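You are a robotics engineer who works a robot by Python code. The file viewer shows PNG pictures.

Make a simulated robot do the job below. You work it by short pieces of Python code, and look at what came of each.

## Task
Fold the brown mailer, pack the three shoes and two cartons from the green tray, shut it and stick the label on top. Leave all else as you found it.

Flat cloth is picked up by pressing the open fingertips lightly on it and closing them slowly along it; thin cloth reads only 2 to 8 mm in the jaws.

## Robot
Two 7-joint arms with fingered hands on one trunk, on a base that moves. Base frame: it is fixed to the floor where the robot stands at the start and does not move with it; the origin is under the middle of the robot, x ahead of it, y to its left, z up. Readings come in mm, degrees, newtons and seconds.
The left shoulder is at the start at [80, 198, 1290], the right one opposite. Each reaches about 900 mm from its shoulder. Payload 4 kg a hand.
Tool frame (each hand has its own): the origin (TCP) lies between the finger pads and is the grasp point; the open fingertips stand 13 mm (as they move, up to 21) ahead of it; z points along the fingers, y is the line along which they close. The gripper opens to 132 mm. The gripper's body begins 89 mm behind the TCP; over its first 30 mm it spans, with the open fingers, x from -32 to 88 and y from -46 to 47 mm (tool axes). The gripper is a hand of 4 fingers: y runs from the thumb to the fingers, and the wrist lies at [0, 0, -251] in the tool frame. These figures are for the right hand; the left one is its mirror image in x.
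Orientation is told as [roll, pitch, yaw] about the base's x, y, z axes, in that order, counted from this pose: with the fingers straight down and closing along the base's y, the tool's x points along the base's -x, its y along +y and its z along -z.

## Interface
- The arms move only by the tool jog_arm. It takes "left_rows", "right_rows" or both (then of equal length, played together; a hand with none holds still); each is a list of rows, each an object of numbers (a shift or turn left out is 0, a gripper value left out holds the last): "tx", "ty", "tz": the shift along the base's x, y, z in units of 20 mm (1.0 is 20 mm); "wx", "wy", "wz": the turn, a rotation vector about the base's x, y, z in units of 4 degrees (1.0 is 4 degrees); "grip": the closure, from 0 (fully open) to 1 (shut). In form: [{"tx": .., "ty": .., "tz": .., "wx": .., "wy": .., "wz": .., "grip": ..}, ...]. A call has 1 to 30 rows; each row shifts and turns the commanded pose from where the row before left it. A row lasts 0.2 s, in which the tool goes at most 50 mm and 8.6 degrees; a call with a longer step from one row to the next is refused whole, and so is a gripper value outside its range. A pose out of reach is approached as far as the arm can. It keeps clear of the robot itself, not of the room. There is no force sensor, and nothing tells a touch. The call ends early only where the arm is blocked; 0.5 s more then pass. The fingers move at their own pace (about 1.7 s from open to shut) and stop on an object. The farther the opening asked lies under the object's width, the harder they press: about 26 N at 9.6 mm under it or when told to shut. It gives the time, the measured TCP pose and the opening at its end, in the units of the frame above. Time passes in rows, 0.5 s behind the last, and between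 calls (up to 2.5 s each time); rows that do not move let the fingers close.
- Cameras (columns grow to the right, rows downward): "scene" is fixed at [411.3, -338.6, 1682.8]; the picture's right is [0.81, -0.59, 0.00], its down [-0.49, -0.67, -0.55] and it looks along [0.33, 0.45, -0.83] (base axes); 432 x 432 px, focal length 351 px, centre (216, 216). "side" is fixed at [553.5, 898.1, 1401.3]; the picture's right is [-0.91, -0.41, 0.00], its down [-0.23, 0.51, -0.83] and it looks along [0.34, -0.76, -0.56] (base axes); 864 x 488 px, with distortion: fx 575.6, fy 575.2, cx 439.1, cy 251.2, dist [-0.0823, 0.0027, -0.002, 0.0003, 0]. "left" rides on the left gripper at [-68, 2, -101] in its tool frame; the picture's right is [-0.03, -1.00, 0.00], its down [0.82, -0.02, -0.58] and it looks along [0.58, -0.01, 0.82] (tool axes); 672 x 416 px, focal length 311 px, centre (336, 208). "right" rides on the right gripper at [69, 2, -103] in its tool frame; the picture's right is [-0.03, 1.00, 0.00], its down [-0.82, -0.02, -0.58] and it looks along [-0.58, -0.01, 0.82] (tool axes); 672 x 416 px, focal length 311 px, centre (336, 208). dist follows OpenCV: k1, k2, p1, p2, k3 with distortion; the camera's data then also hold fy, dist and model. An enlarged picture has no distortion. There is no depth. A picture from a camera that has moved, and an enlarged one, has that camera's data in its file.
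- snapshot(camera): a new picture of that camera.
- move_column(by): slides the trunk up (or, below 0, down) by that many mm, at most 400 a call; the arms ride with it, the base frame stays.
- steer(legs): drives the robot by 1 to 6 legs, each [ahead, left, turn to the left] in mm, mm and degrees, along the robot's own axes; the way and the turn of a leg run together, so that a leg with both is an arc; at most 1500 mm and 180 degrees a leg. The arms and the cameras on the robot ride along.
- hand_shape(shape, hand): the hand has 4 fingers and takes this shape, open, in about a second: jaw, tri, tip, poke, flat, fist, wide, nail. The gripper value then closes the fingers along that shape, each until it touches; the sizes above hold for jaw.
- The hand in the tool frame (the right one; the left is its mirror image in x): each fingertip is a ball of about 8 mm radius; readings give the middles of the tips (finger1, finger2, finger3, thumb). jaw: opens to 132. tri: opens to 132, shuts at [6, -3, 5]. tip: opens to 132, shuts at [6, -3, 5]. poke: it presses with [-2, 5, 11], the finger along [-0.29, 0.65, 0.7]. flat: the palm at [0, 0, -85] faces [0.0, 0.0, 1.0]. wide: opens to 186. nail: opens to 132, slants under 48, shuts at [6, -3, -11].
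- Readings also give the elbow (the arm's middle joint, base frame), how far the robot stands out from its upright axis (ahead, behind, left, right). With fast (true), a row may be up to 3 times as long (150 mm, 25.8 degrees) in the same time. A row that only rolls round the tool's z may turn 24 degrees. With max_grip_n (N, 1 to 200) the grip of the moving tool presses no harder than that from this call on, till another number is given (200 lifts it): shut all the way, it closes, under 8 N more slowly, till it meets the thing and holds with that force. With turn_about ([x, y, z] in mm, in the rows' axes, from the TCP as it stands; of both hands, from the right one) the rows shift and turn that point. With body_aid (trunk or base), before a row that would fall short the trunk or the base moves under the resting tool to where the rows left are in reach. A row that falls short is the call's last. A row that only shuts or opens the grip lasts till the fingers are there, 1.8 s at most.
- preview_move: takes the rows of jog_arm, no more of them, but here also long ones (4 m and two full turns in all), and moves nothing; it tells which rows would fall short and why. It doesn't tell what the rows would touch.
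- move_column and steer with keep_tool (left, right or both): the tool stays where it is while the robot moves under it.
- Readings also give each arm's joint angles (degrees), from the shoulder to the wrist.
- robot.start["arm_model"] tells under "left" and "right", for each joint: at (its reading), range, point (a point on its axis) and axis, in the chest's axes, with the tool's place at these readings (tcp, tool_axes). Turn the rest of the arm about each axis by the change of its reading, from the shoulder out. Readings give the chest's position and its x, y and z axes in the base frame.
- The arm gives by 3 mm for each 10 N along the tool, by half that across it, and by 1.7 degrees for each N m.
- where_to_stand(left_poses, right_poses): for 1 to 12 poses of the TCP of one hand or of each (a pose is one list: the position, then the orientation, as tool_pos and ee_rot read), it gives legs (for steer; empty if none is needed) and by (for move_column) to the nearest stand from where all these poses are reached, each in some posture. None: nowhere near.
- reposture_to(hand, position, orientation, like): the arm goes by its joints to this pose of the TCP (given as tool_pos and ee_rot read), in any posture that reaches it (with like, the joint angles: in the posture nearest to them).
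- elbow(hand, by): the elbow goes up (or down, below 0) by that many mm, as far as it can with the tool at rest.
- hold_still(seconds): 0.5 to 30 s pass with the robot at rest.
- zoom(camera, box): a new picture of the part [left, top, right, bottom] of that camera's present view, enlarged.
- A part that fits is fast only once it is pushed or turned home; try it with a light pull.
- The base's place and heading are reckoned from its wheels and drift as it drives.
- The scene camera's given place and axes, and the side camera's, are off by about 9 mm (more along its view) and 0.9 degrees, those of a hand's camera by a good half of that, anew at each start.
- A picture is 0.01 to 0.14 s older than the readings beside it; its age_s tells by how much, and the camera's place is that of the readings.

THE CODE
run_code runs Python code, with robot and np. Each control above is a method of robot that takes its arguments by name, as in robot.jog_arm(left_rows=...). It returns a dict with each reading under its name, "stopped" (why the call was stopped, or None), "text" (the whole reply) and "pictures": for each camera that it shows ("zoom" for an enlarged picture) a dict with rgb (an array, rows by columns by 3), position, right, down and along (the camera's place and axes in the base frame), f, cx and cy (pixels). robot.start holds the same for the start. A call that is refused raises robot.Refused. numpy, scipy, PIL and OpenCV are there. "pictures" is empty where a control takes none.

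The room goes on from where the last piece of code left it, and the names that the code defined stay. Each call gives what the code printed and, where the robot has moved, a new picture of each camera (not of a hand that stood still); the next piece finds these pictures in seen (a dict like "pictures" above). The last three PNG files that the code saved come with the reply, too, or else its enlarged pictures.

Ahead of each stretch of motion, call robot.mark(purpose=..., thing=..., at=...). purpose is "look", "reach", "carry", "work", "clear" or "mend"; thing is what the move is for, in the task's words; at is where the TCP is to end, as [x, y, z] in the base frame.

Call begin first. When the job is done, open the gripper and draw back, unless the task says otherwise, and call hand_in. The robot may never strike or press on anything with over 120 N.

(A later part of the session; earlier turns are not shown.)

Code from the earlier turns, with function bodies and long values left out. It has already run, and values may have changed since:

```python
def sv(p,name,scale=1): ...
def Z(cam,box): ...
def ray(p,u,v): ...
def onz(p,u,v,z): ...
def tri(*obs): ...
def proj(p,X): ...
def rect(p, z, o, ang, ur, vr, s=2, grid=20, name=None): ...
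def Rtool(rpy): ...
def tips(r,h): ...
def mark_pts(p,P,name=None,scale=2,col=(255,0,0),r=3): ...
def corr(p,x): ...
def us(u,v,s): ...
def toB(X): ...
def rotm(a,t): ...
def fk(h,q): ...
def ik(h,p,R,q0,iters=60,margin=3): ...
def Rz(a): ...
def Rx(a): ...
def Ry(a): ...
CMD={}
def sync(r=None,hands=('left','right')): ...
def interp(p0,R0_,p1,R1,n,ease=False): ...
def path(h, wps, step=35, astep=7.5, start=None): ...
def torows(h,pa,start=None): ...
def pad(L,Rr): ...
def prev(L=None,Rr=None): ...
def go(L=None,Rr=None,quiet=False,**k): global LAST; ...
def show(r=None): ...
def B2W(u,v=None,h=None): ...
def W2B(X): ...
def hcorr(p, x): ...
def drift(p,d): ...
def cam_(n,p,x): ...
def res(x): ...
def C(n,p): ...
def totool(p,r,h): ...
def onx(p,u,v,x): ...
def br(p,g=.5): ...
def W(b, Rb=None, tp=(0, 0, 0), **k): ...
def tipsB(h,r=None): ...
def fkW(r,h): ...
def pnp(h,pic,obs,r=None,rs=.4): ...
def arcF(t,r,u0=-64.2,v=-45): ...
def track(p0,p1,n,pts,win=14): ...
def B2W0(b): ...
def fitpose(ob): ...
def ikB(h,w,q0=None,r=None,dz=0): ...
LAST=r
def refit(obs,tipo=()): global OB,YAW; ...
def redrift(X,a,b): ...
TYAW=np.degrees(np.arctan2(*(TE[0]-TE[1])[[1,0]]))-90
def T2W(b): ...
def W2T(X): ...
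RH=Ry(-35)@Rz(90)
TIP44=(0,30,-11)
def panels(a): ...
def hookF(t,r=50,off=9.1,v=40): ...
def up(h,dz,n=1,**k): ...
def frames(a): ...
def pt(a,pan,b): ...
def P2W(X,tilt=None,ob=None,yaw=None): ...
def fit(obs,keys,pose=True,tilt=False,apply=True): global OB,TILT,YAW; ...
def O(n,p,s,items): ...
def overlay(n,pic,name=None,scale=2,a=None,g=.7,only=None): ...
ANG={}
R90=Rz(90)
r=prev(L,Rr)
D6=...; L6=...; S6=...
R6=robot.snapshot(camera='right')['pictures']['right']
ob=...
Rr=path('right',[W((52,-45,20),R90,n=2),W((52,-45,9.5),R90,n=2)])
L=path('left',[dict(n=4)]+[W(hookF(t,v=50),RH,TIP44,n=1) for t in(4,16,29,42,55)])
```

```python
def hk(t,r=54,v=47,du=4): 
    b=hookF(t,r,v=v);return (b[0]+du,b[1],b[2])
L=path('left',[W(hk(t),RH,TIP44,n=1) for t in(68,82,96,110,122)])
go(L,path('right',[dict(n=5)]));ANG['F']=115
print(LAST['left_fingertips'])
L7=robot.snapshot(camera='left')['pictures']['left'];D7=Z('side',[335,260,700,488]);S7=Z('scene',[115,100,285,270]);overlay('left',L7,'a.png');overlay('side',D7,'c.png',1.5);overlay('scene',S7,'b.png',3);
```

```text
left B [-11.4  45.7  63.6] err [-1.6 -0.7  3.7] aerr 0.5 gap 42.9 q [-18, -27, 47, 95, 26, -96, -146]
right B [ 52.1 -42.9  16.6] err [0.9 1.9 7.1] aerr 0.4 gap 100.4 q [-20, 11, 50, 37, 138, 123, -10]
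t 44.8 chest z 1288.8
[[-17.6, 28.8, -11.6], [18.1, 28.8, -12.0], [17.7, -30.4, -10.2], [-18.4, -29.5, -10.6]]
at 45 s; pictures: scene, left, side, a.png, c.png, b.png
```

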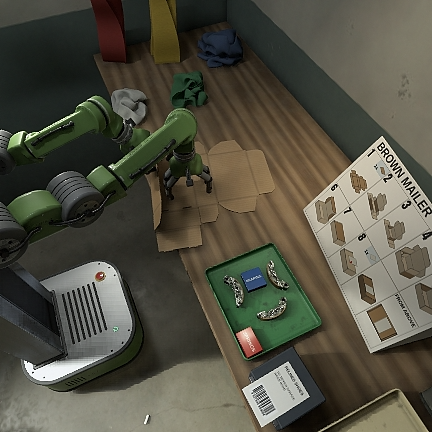

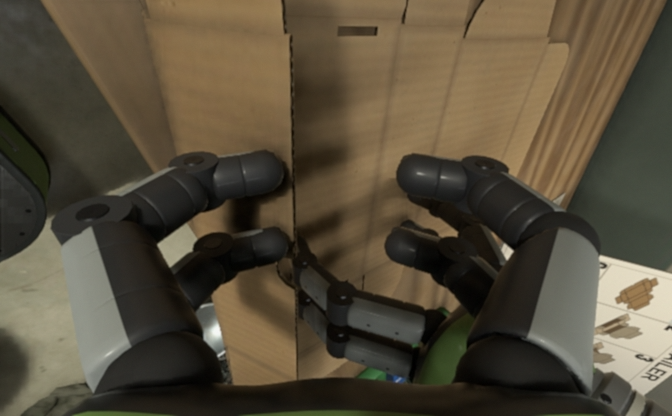

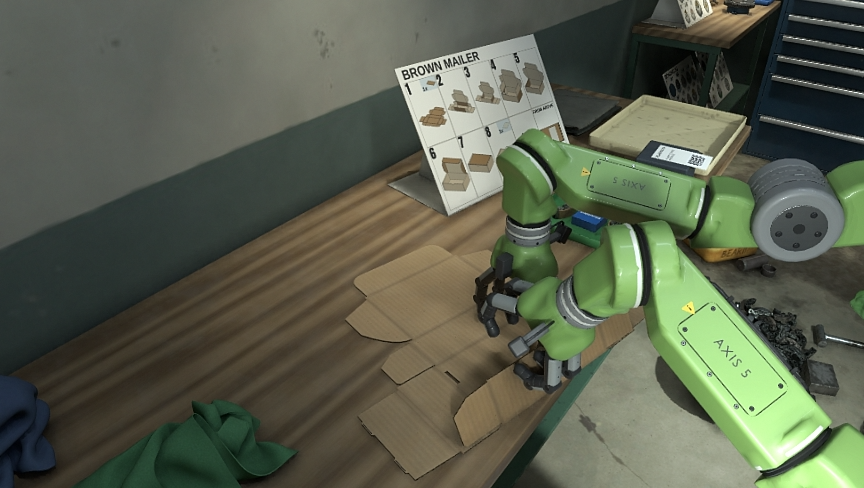

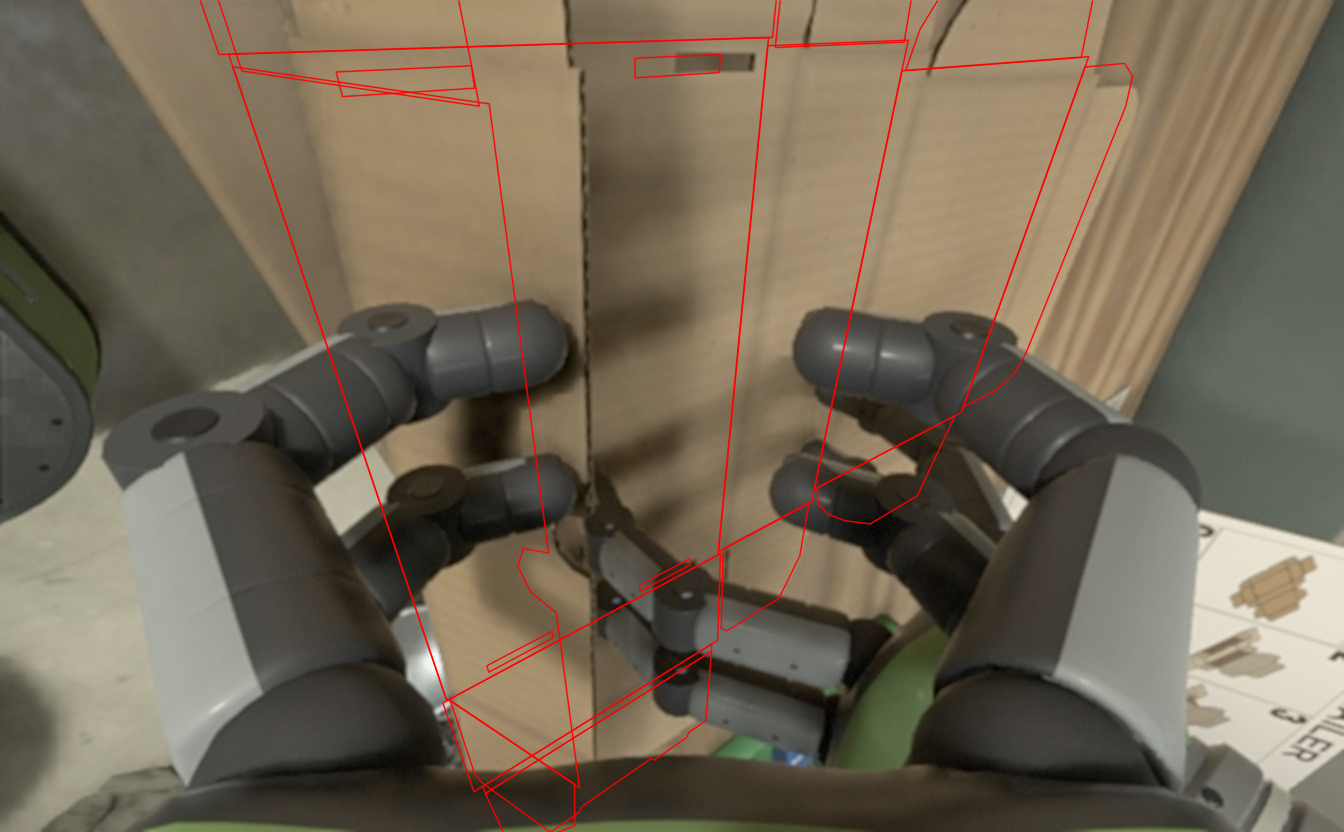

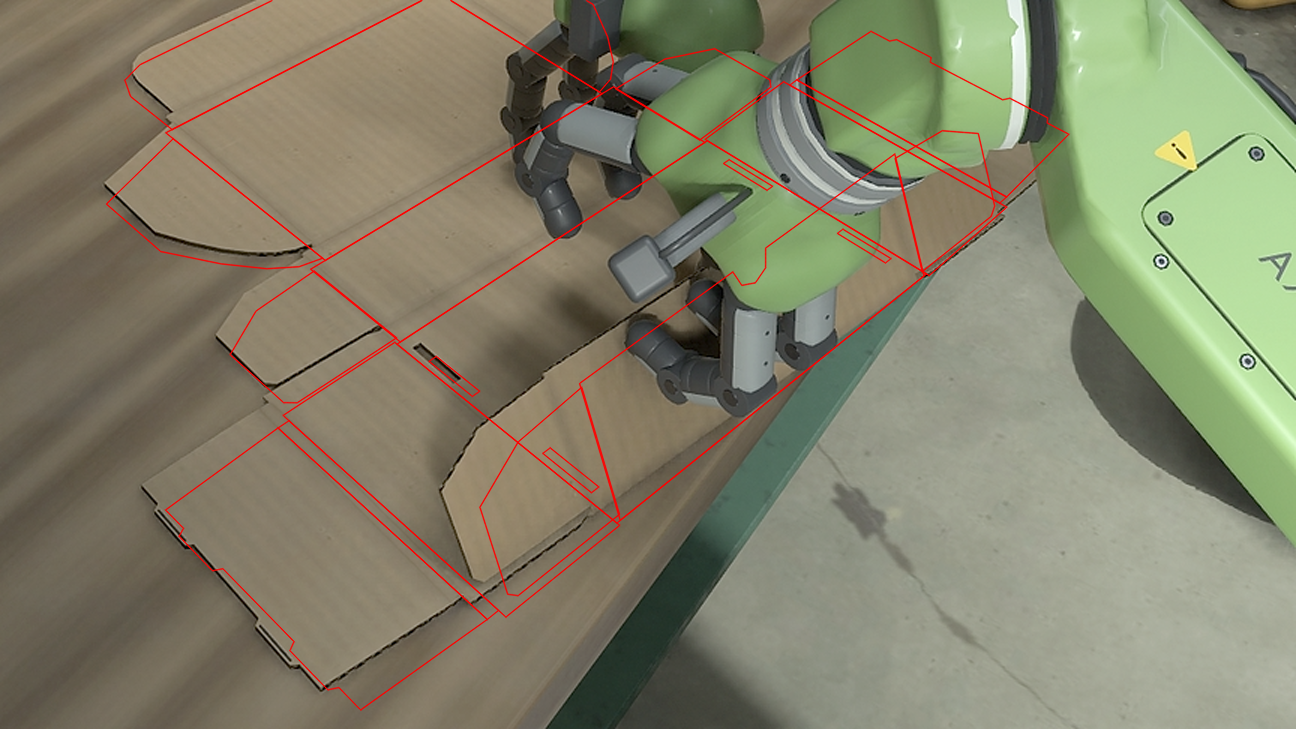

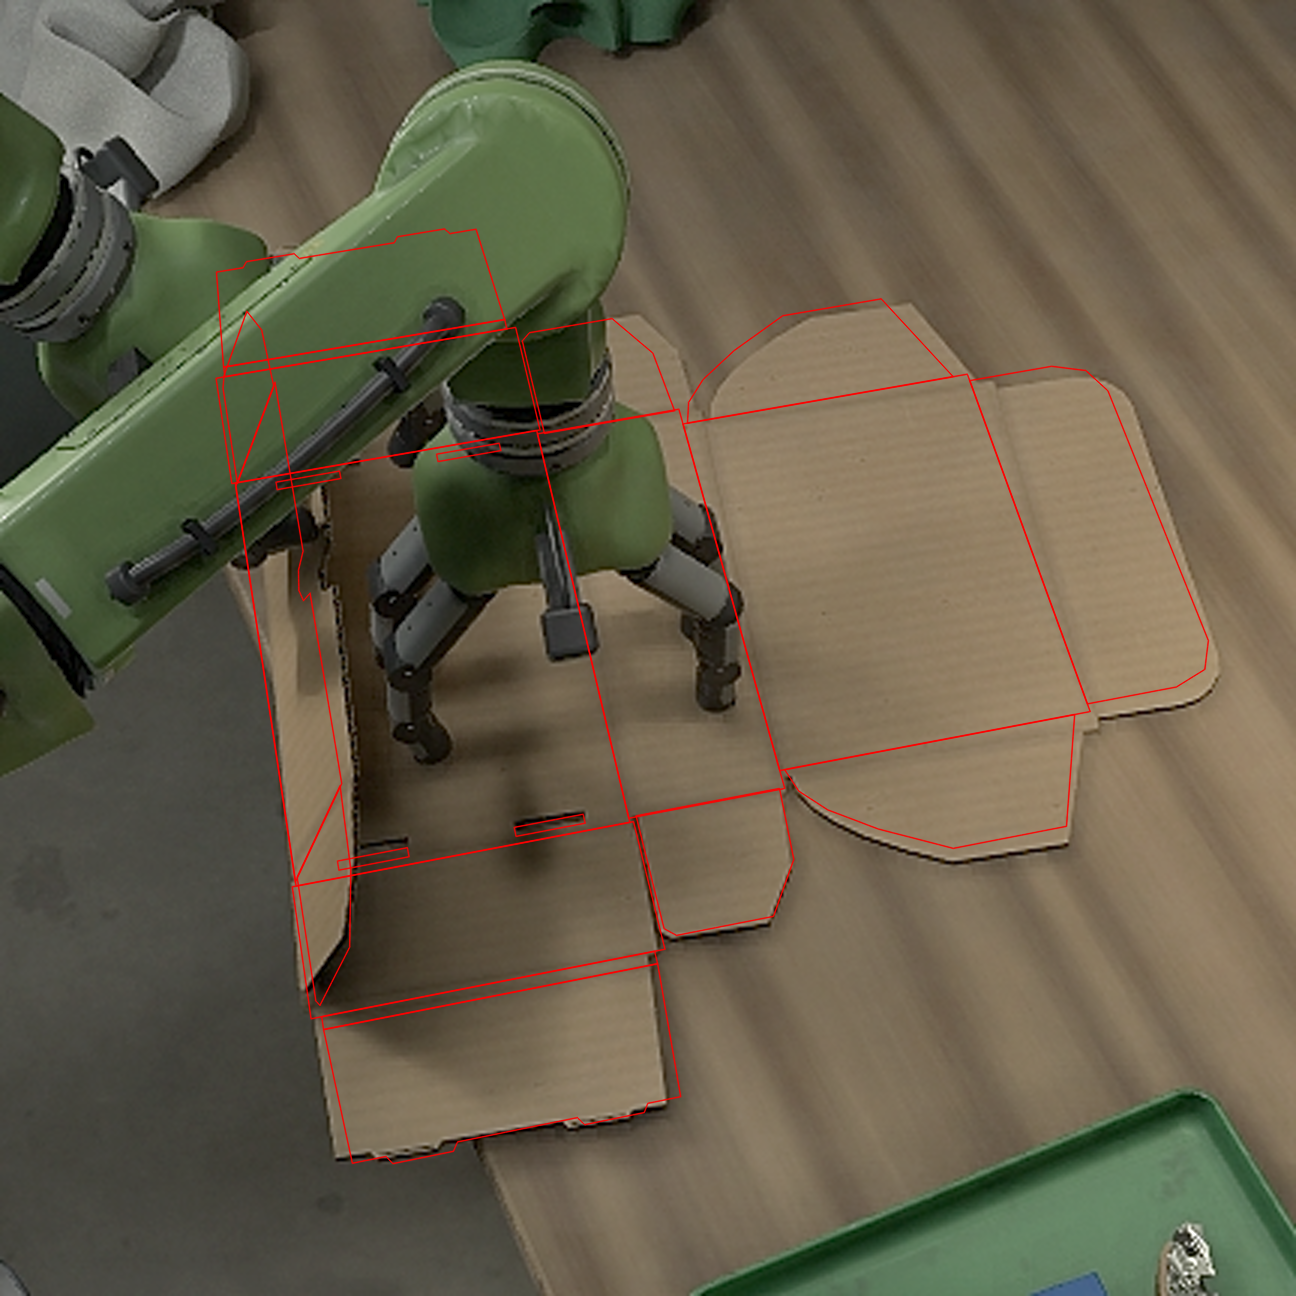

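```python
ob=O('scene',S7,3,[('dL','lidL',(909,304)),('dR','lidR',(1068,843)),('eBR','earRb',(771,920)),('IR','Rin_b',(667,1103)),('IR','Rin_f',(334,1156)),('base','slotRb',(549,820)),('base','cRb',(635,817)),('eBL','earLb',(639,315))])
ob+=O('side',D7,1.5,[('IL','Lin_f',(321,688)),('IL','Lin_b',(141,486)),('eBL','earLb',(216,335)),('dL','lidL',(105,185)),('base','slotLb',(437,363)),('base','cLb',(381,327)),('eFL','earLf',(442,489)),('F',(-129,105),(545,371))])
ob+=O('left',L7,2,[('F',(-129,105),(582,67)),('base','slotLb',(715,63))])
fit(ob,['F','SR'])
L=path('left',[W(hookF(t,50,v=45),RH,TIP44,n=1) for t in(108,94,80,70)])
robot.mark(purpose='work',thing='front wall of the brown mailer',at=L[-1][0].tolist())
go(L,path('right',[dict(n=4)]));ANG['F']=90
L8=robot.snapshot(camera='left')['pictures']['left'];D8=Z('side',[335,260,700,488]);overlay('left',L8,'a.png');overlay('side',D8,'c.png',1.5);
```

```text
T [68.8  9.3] yaw-T -14.1 tilt [0. 0. 0.] {'F': 120.2, 'SR': 2.8}
res [0.8 0.8 0.8 0.3 1.1 0.9 0.7 0.8 0.2 0.9 0.4 0.5 0.3 0.2 0.8 0.8 1.5 2.1]
left B [-60.8  44.2  56.3] err [-0.4 -0.7  3.1] aerr 0.8 gap 43.2 q [-16, -36, 47, 102, 28, -94, -150]
right B [ 48.1 -42.9  16.8] err [0.6 2.6 7.3] aerr 0.3 gap 100.4 q [-20, 11, 50, 38, 138, 123, -11]
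t 46.1 chest z 1288.8
at 46 s; pictures: scene, left, side, a.png, c.png
```

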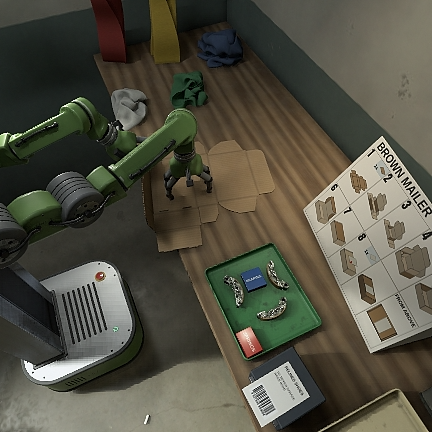

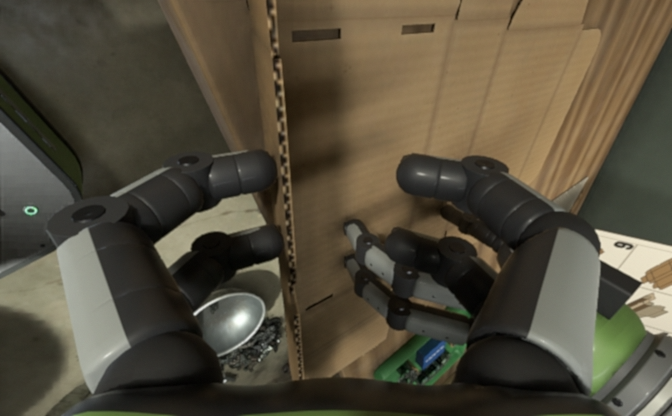

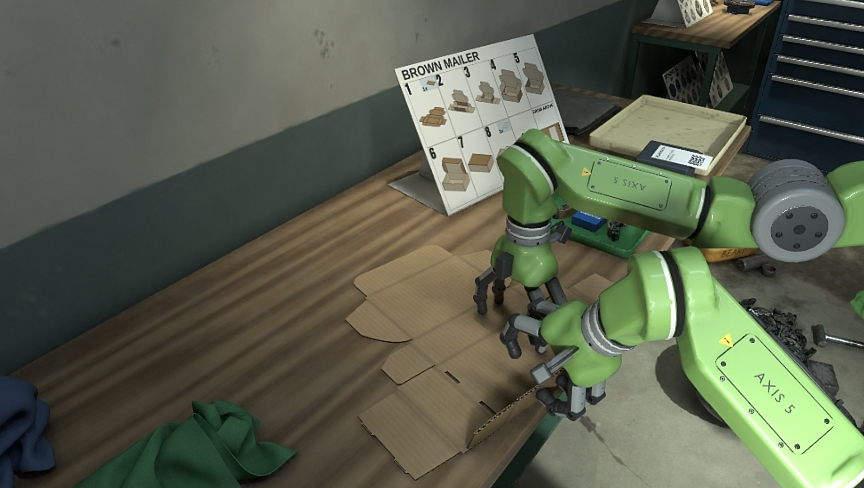

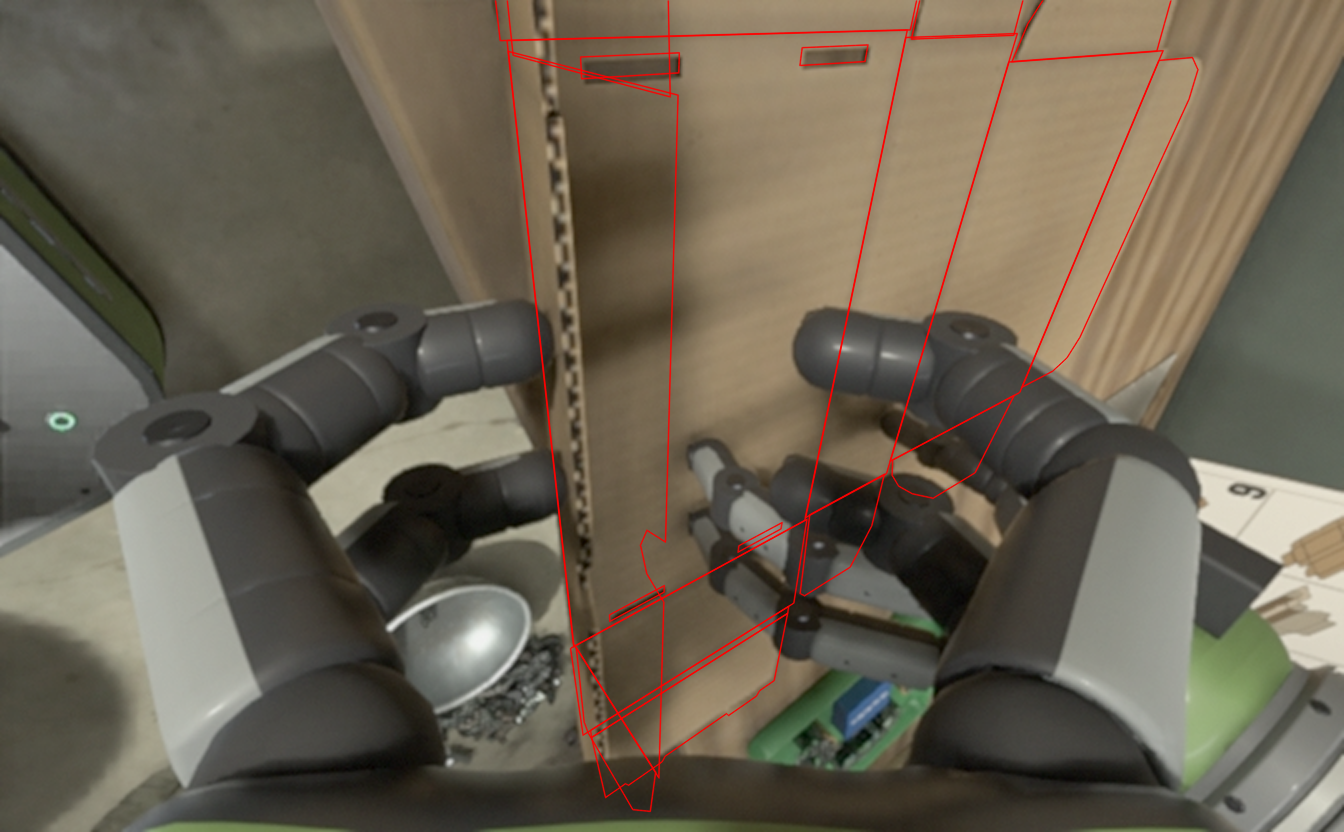

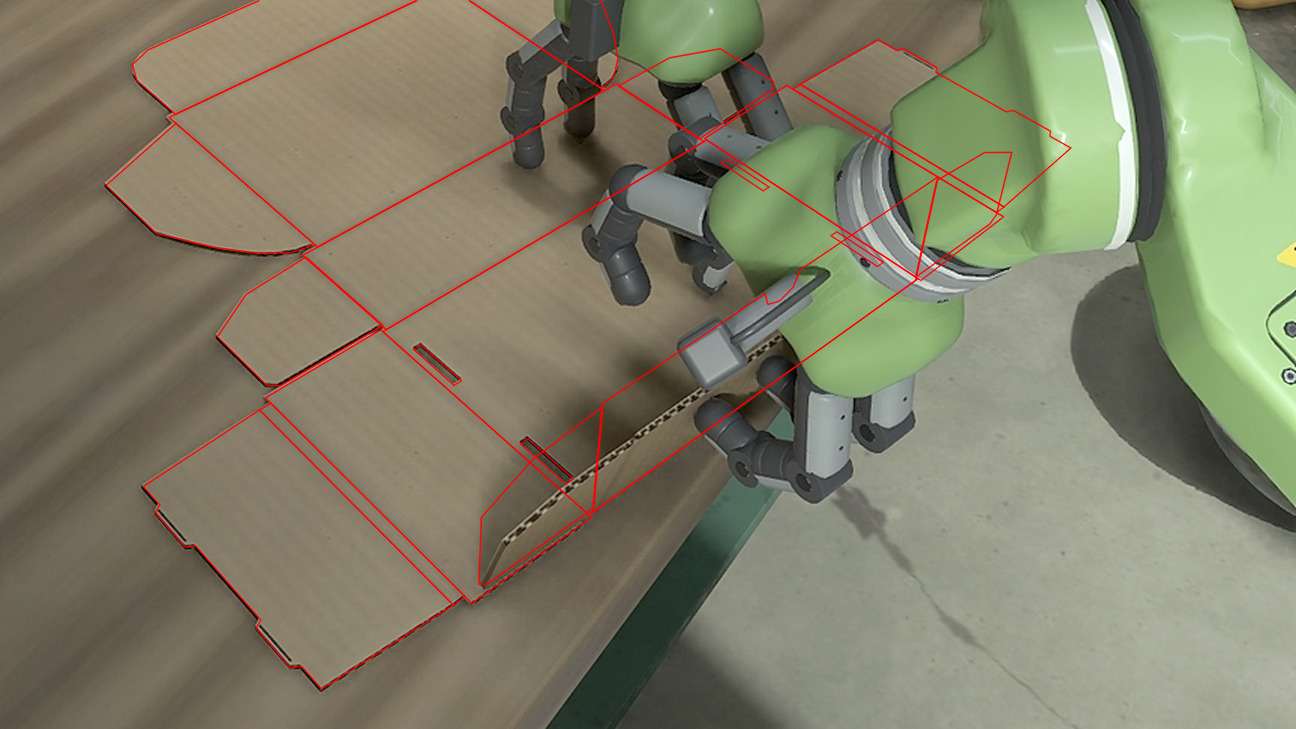

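```python
ob=O('side',D8,1.5,[('eFL','earLf',(505,541))])+O('left',L8,2,[('F',(-129,105),(556,114))])
fit(ob,['F'],pose=False)
print(LAST['left_fingertips'],tipsB('left'))
t=np.radians(ANG['F']);print('ball gaps',[-((b[0]+66)*np.sin(t)+(b[2]-1.1)*np.cos(t))-9.1 for b in tipsB('left')[:2]])
sv(br(Z('left',[210,130,350,280])),'a.png',2);sv(br(Z('side',[510,360,582,410])),'b.png',1.5)
```

```text
T [68.8  9.3] yaw-T -14.1 tilt [0. 0. 0.] {'F': 72.8}
res [0.6 2.1]
[[-18.2, 29.8, -10.1], [18.0, 29.8, -9.4], [17.7, -30.4, -10.2], [-18.4, -29.5, -10.6]] [[-90.9  62.5  47.5]
 [-90.8  26.3  47.3]
 [-41.7  26.6  82.1]
 [-42.4  62.7  81.5]]
ball gaps [np.float64(0.9290439427162731), np.float64(0.8598016550580212)]
at 46 s; pictures: a.png, b.png
```

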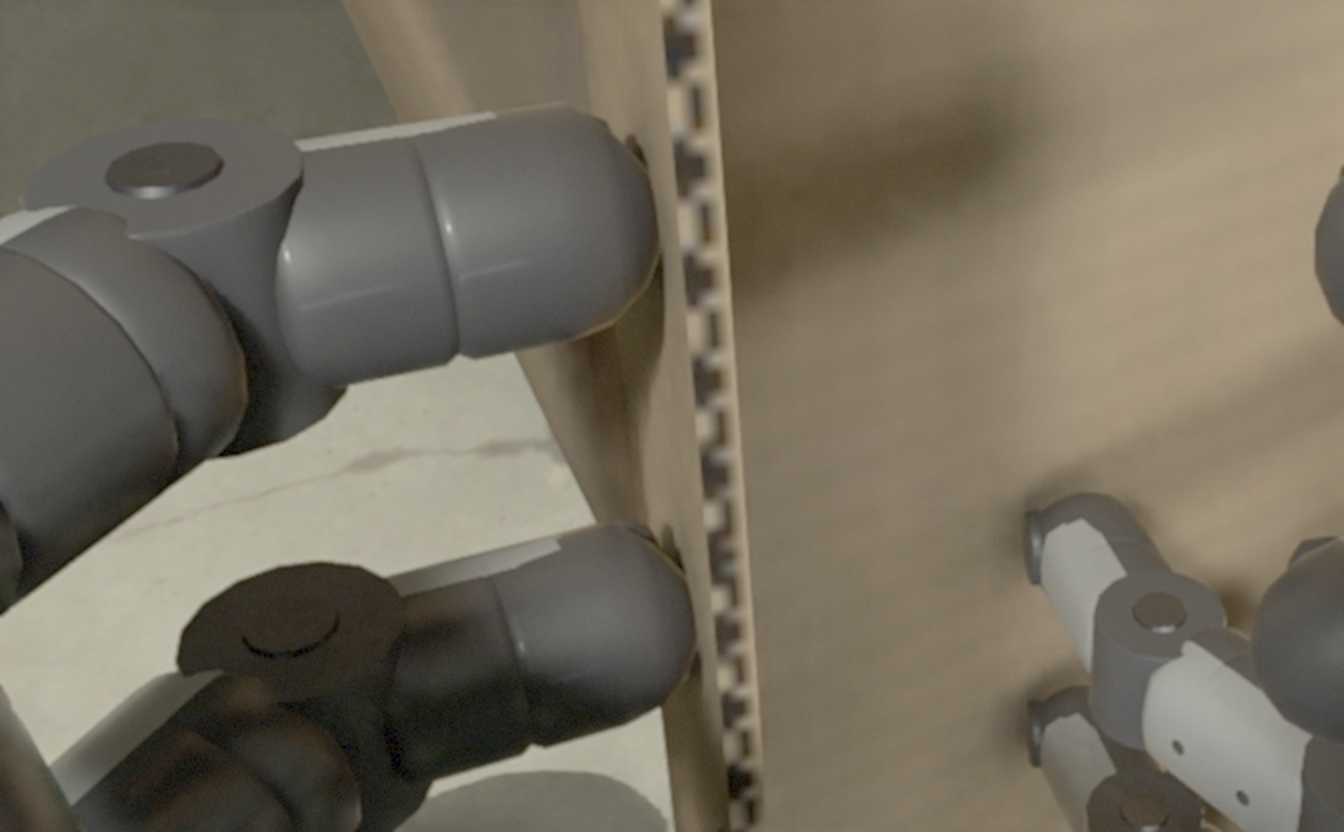

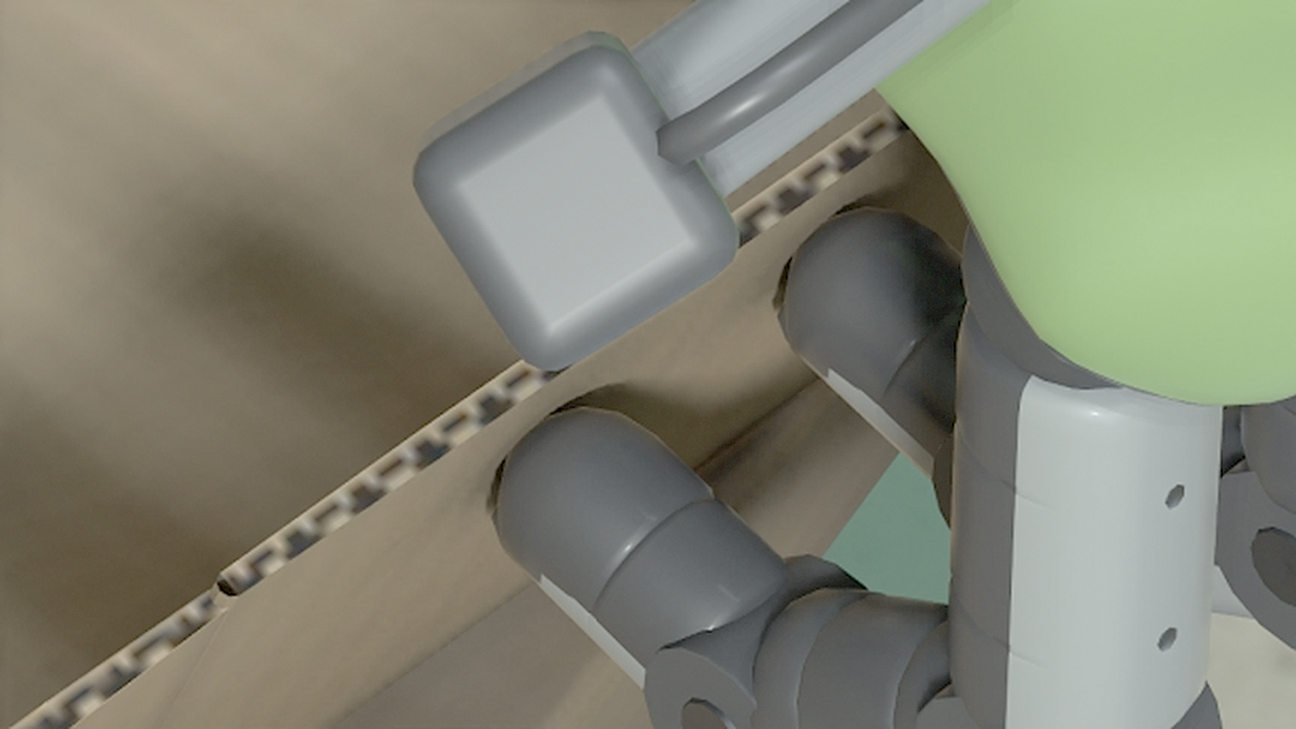

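```python
Rr=path('right',[W((50,-45,24),R90,n=1),W((74,-45,24),R90,n=1),W((74,-45,8),R90,n=2)])
L=path('left',[dict(n=4)]+[W(hookF(t,52,v=45),RH,TIP44,n=1) for t in(86,102,118,133)]+[W(hookF(t,52,off=9.5,v=45),RH,TIP44,n=1) for t in(145,155)])
r=prev(L,Rr)
if 'every row is in reach' in r['text']:
    robot.mark(purpose='work',thing='front wall of the brown mailer',at=L[-1][0].tolist())
    go(L,Rr);ANG['F']=150;print(LAST['left_fingertips'])
    L9=robot.snapshot(camera='left')['pictures']['left'];D9=Z('side',[335,260,700,488]);overlay('left',L9,'a.png');overlay('side',D9,'c.png',1.5);
```

```text
every row is in reach
left fingertips at the last pose, as now bent (base frame): [[719.0, 381.0, 853.0], [703.0, 349.0, 852.0], [747.0, 326.0, 886.0], [763.0, 359.0, 887.0]]
right fingertips at the last pose, as now bent (base frame): [[695.0, 253.0, 824.0], [711.0, 286.0, 824.0], [815.0, 233.0, 824.0], [799.0, 201.0, 824.0]]
left B [ 4.7 45.5 47. ] err [-2.7  2.   7.1] aerr 1.0 gap 43.2 q [-16, -22, 45, 89, 28, -92, -152]
right B [ 73.6 -42.6  15.8] err [0.7 2.4 7.8] aerr 0.4 gap 100.8 q [-18, 19, 45, 33, 140, 119, -8]
t 48.7 chest z 1292.0
[[-18.1, 27.1, -12.0], [18.7, 29.5, -13.0], [17.7, -30.4, -10.2], [-18.4, -29.5, -10.6]]
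at 49 s; pictures: scene, right, left, side, a.png, c.png
```

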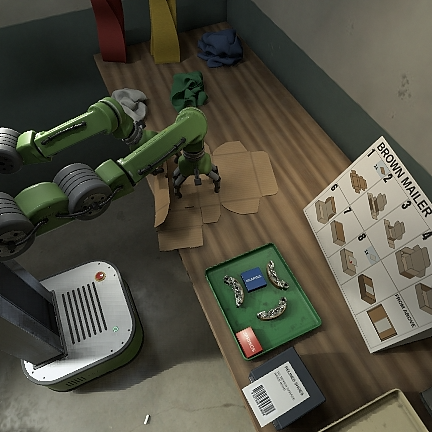

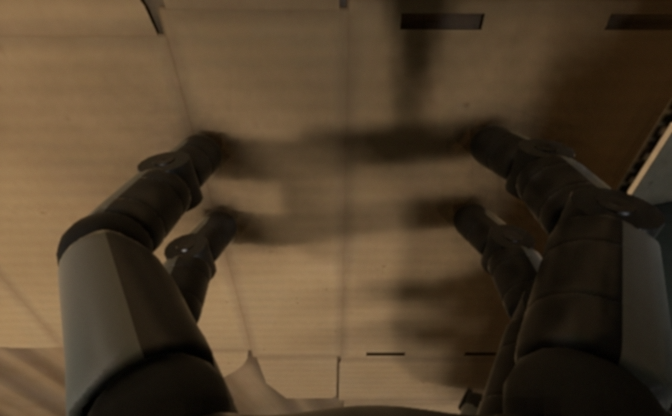

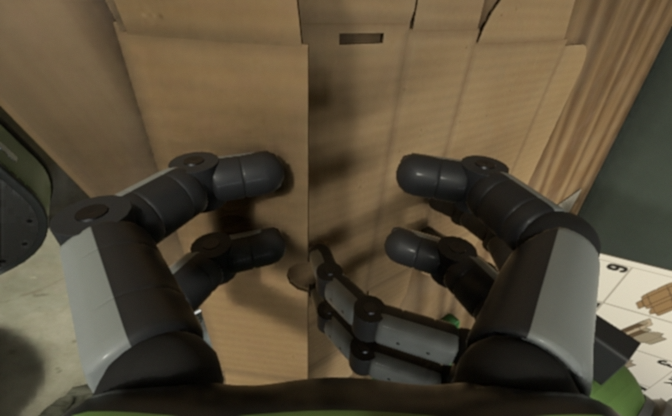

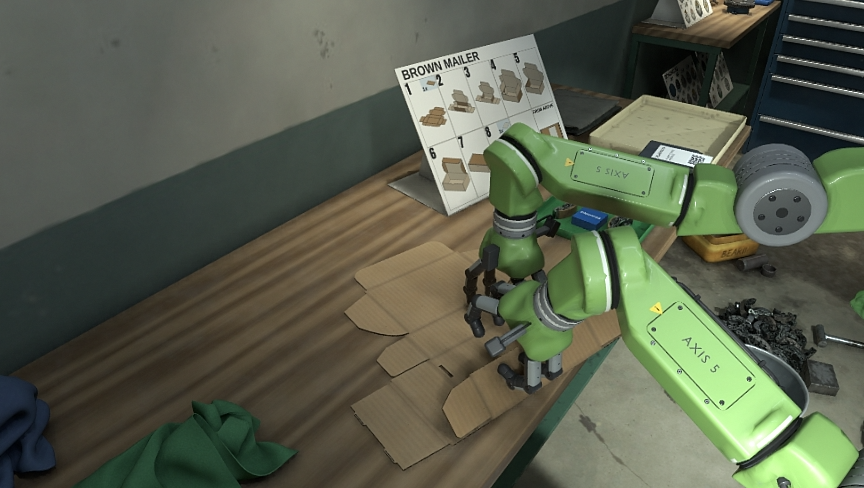

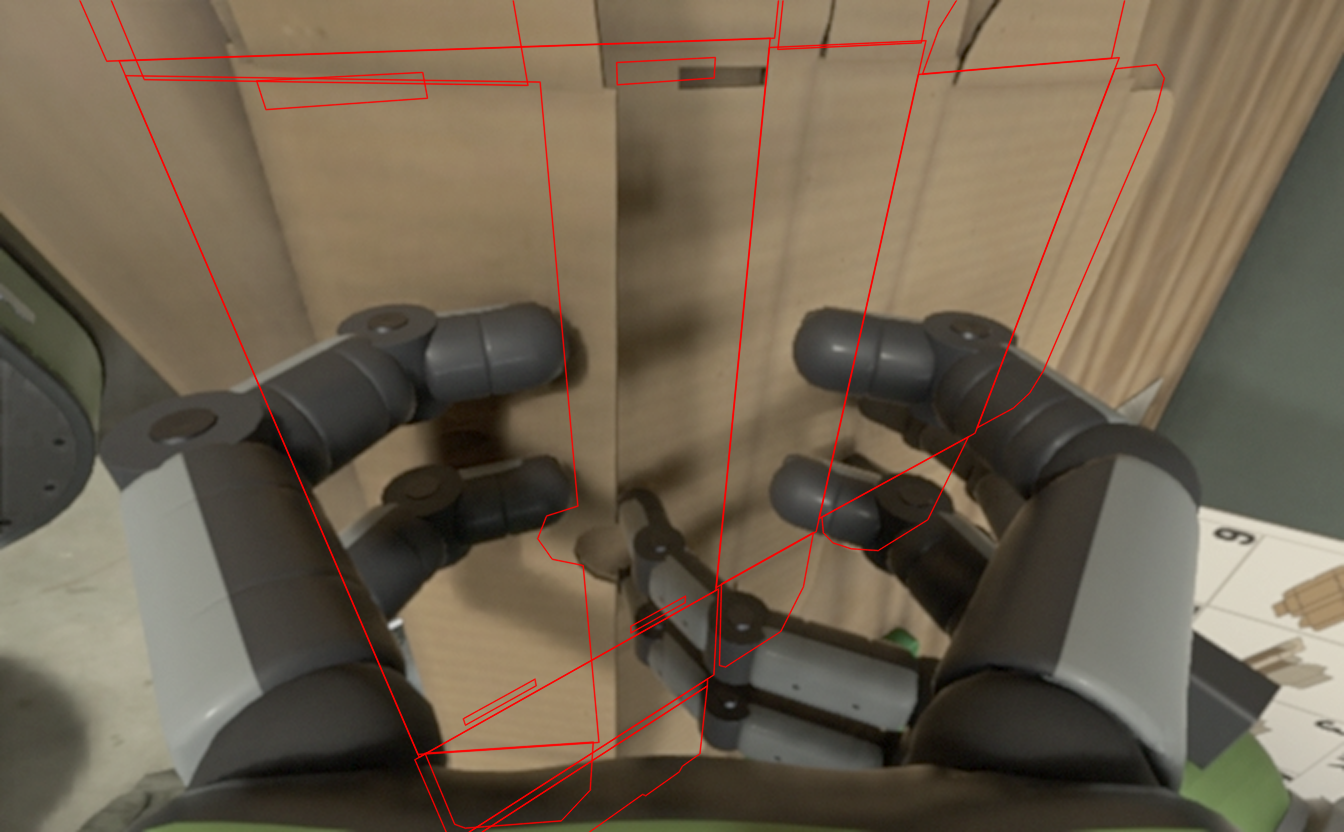

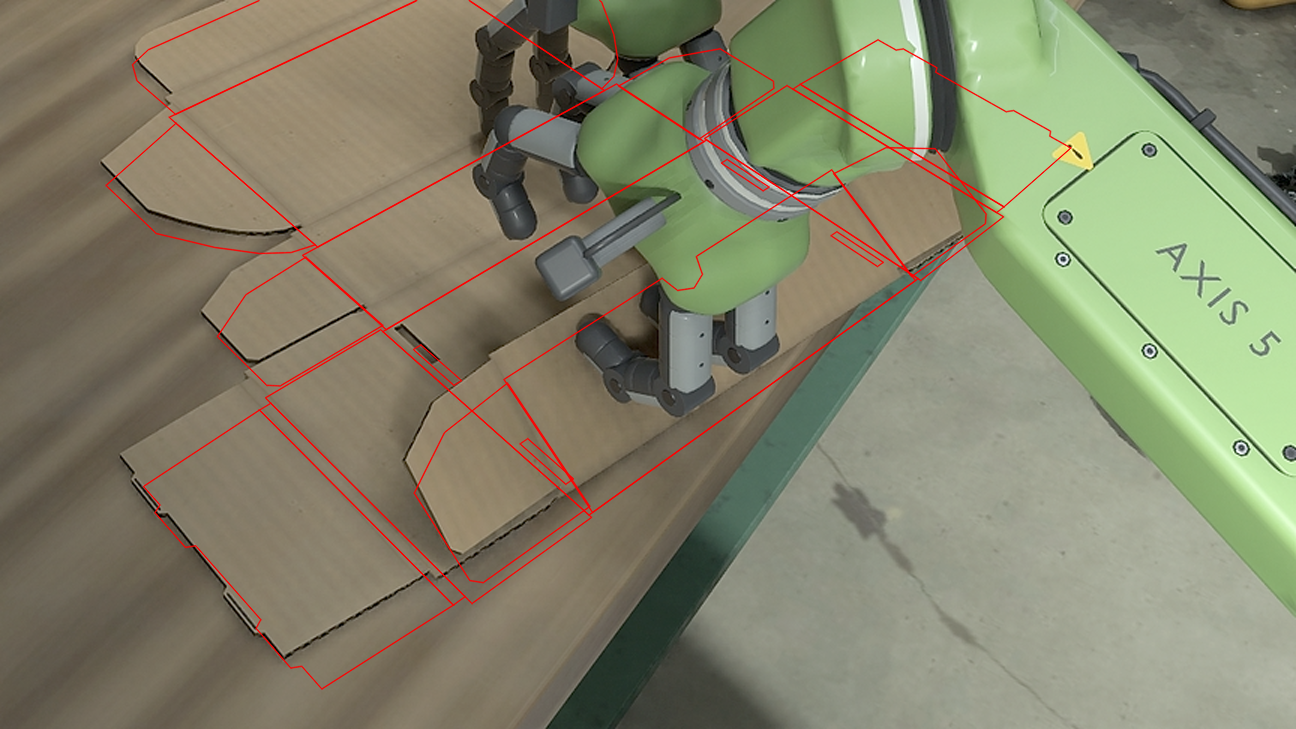

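```python
S9=Z('scene',[115,100,285,270])
ob=O('side',D9,1.5,[('IL','Lin_f',(285,656)),('IL','Lin_b',(121,455)),('eBL','earLb',(202,313)),('dL','lidL',(101,162)),('base','cLb',(363,307)),('eFL','earLf',(406,458)),('F',(-129,105),(490,354)),('eFL',(-124,141),(432,401))])
ob+=O('left',L9,2,[('F',(-129,105),(616,88)),('base','slotLb',(722,77)),('base','cLb',(823,56))])
fit(ob,['F']);overlay('scene',S9,'a.png',3);print(tipsB('left'),tipsB('right'))
sv(br(Z('side',[440,390,512,440])),'b.png',1.5)
```

```text
T [80.9  5.8] yaw-T -15.7 tilt [-0.  0. -0.] {'F': 136.3}
res [1.4 0.8 1.2 0.5 0.9 4.8 2.3 0.7 0.6 0.9 1.9]
[[-38.7  63.3  41.4]
 [-40.5  26.4  41.2]
 [ 10.4  28.7  72.7]
 [  8.8  64.8  72.2]] [[  6.7 -60.   11.3]
 [  5.5 -24.8  10.6]
 [121.3 -20.4   9.4]
 [120.9 -56.3  11. ]]
at 49 s; pictures: a.png, b.png
```

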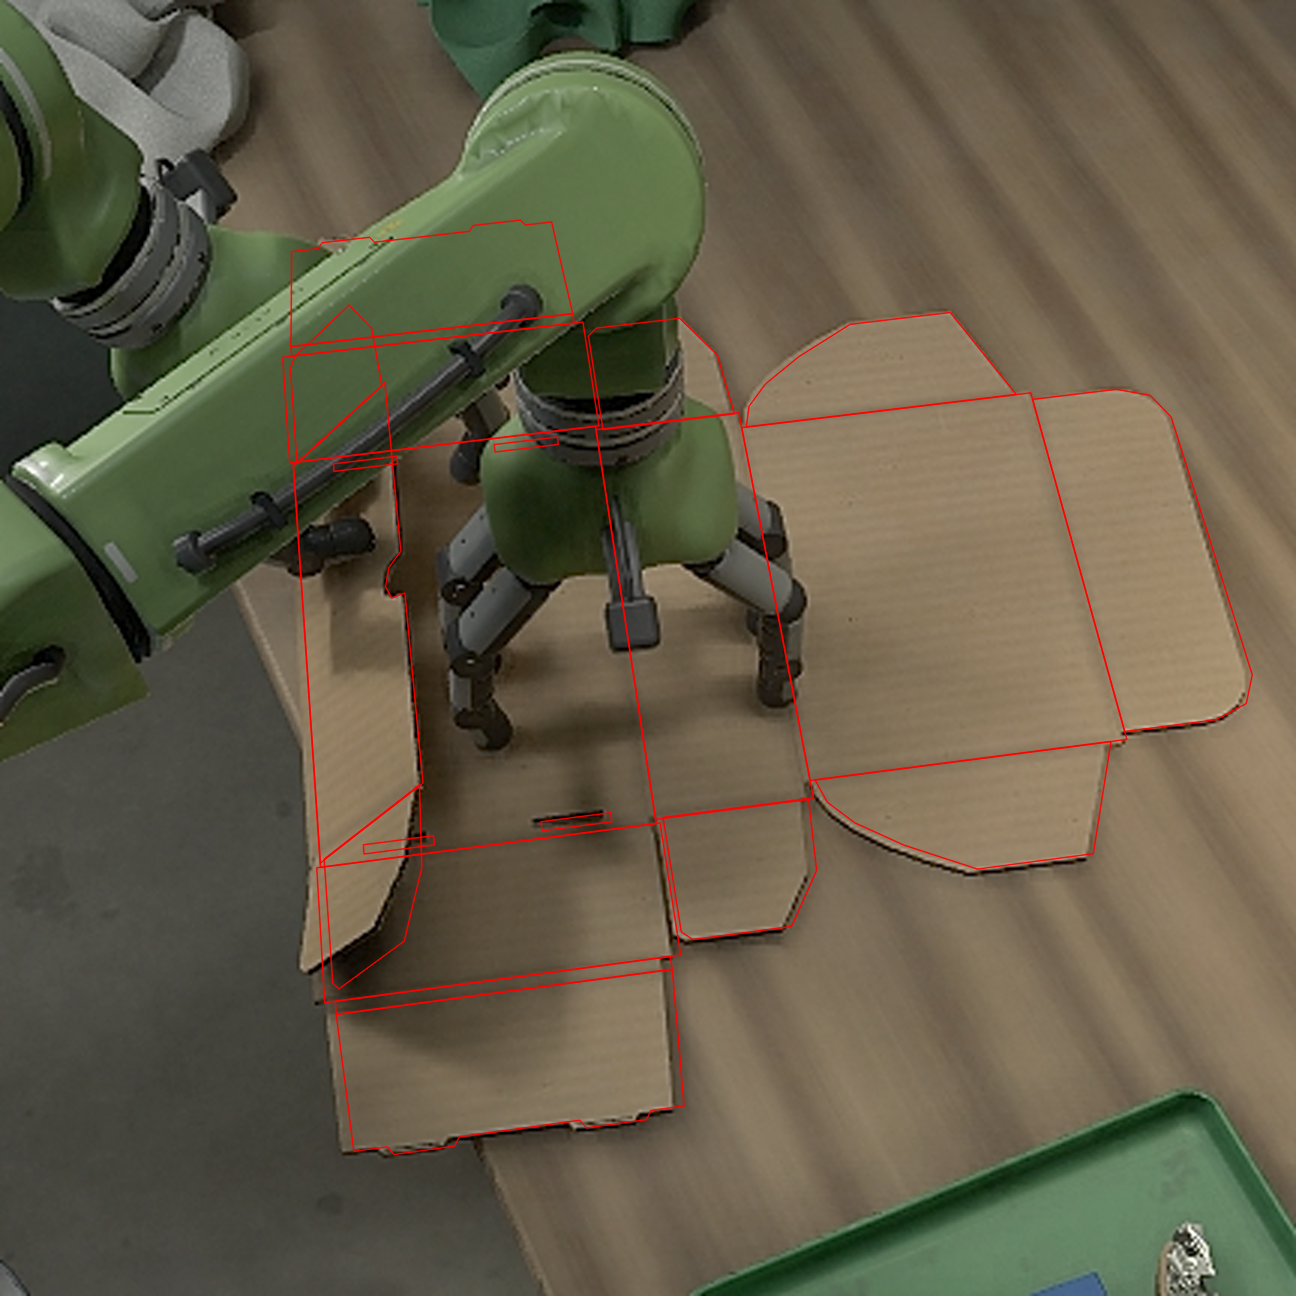

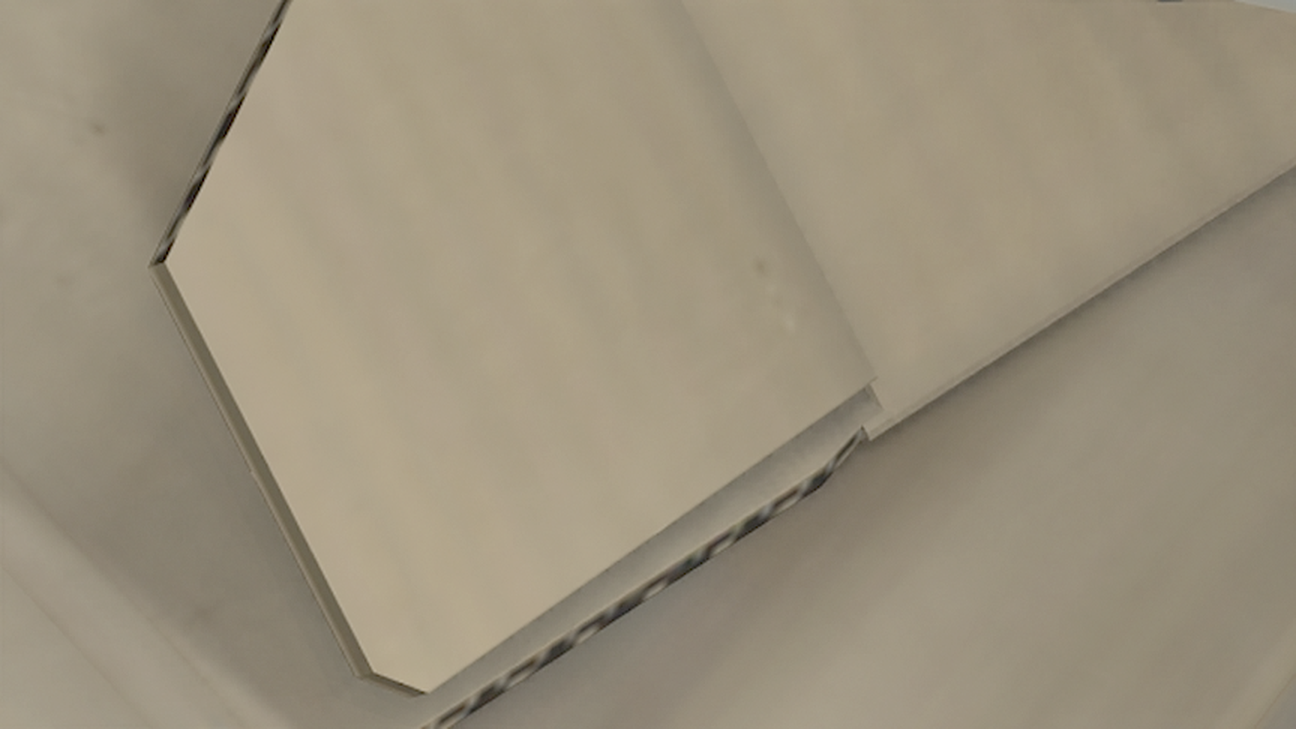

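```python
L=path('left',[W(hookF(t,48,v=45),RH,TIP44,n=1) for t in(122,104,86,70,60)])
robot.mark(purpose='clear',thing='front wall of the brown mailer',at=L[-1][0].tolist())
go(L,path('right',[dict(n=5)]));ANG['F']=80
L10=robot.snapshot(camera='left')['pictures']['left'];D10=Z('side',[335,260,700,488]);S10=Z('scene',[115,100,285,270]);overlay('left',L10,'a.png');overlay('side',D10,'c.png',1.5);overlay('scene',S10,'b.png',3);
```

```text
left B [-66.4  45.   47.5] err [ 0.5 -0.3  1.1] aerr 0.9 gap 43.3 q [-15, -34, 46, 100, 29, -92, -154]
right B [ 63.6 -40.   17.3] err [2.1 2.  9.3] aerr 0.3 gap 100.1 q [-18, 18, 45, 33, 140, 119, -8]
t 50.3 chest z 1291.1
at 50 s; pictures: scene, left, side, a.png, c.png, b.png
```

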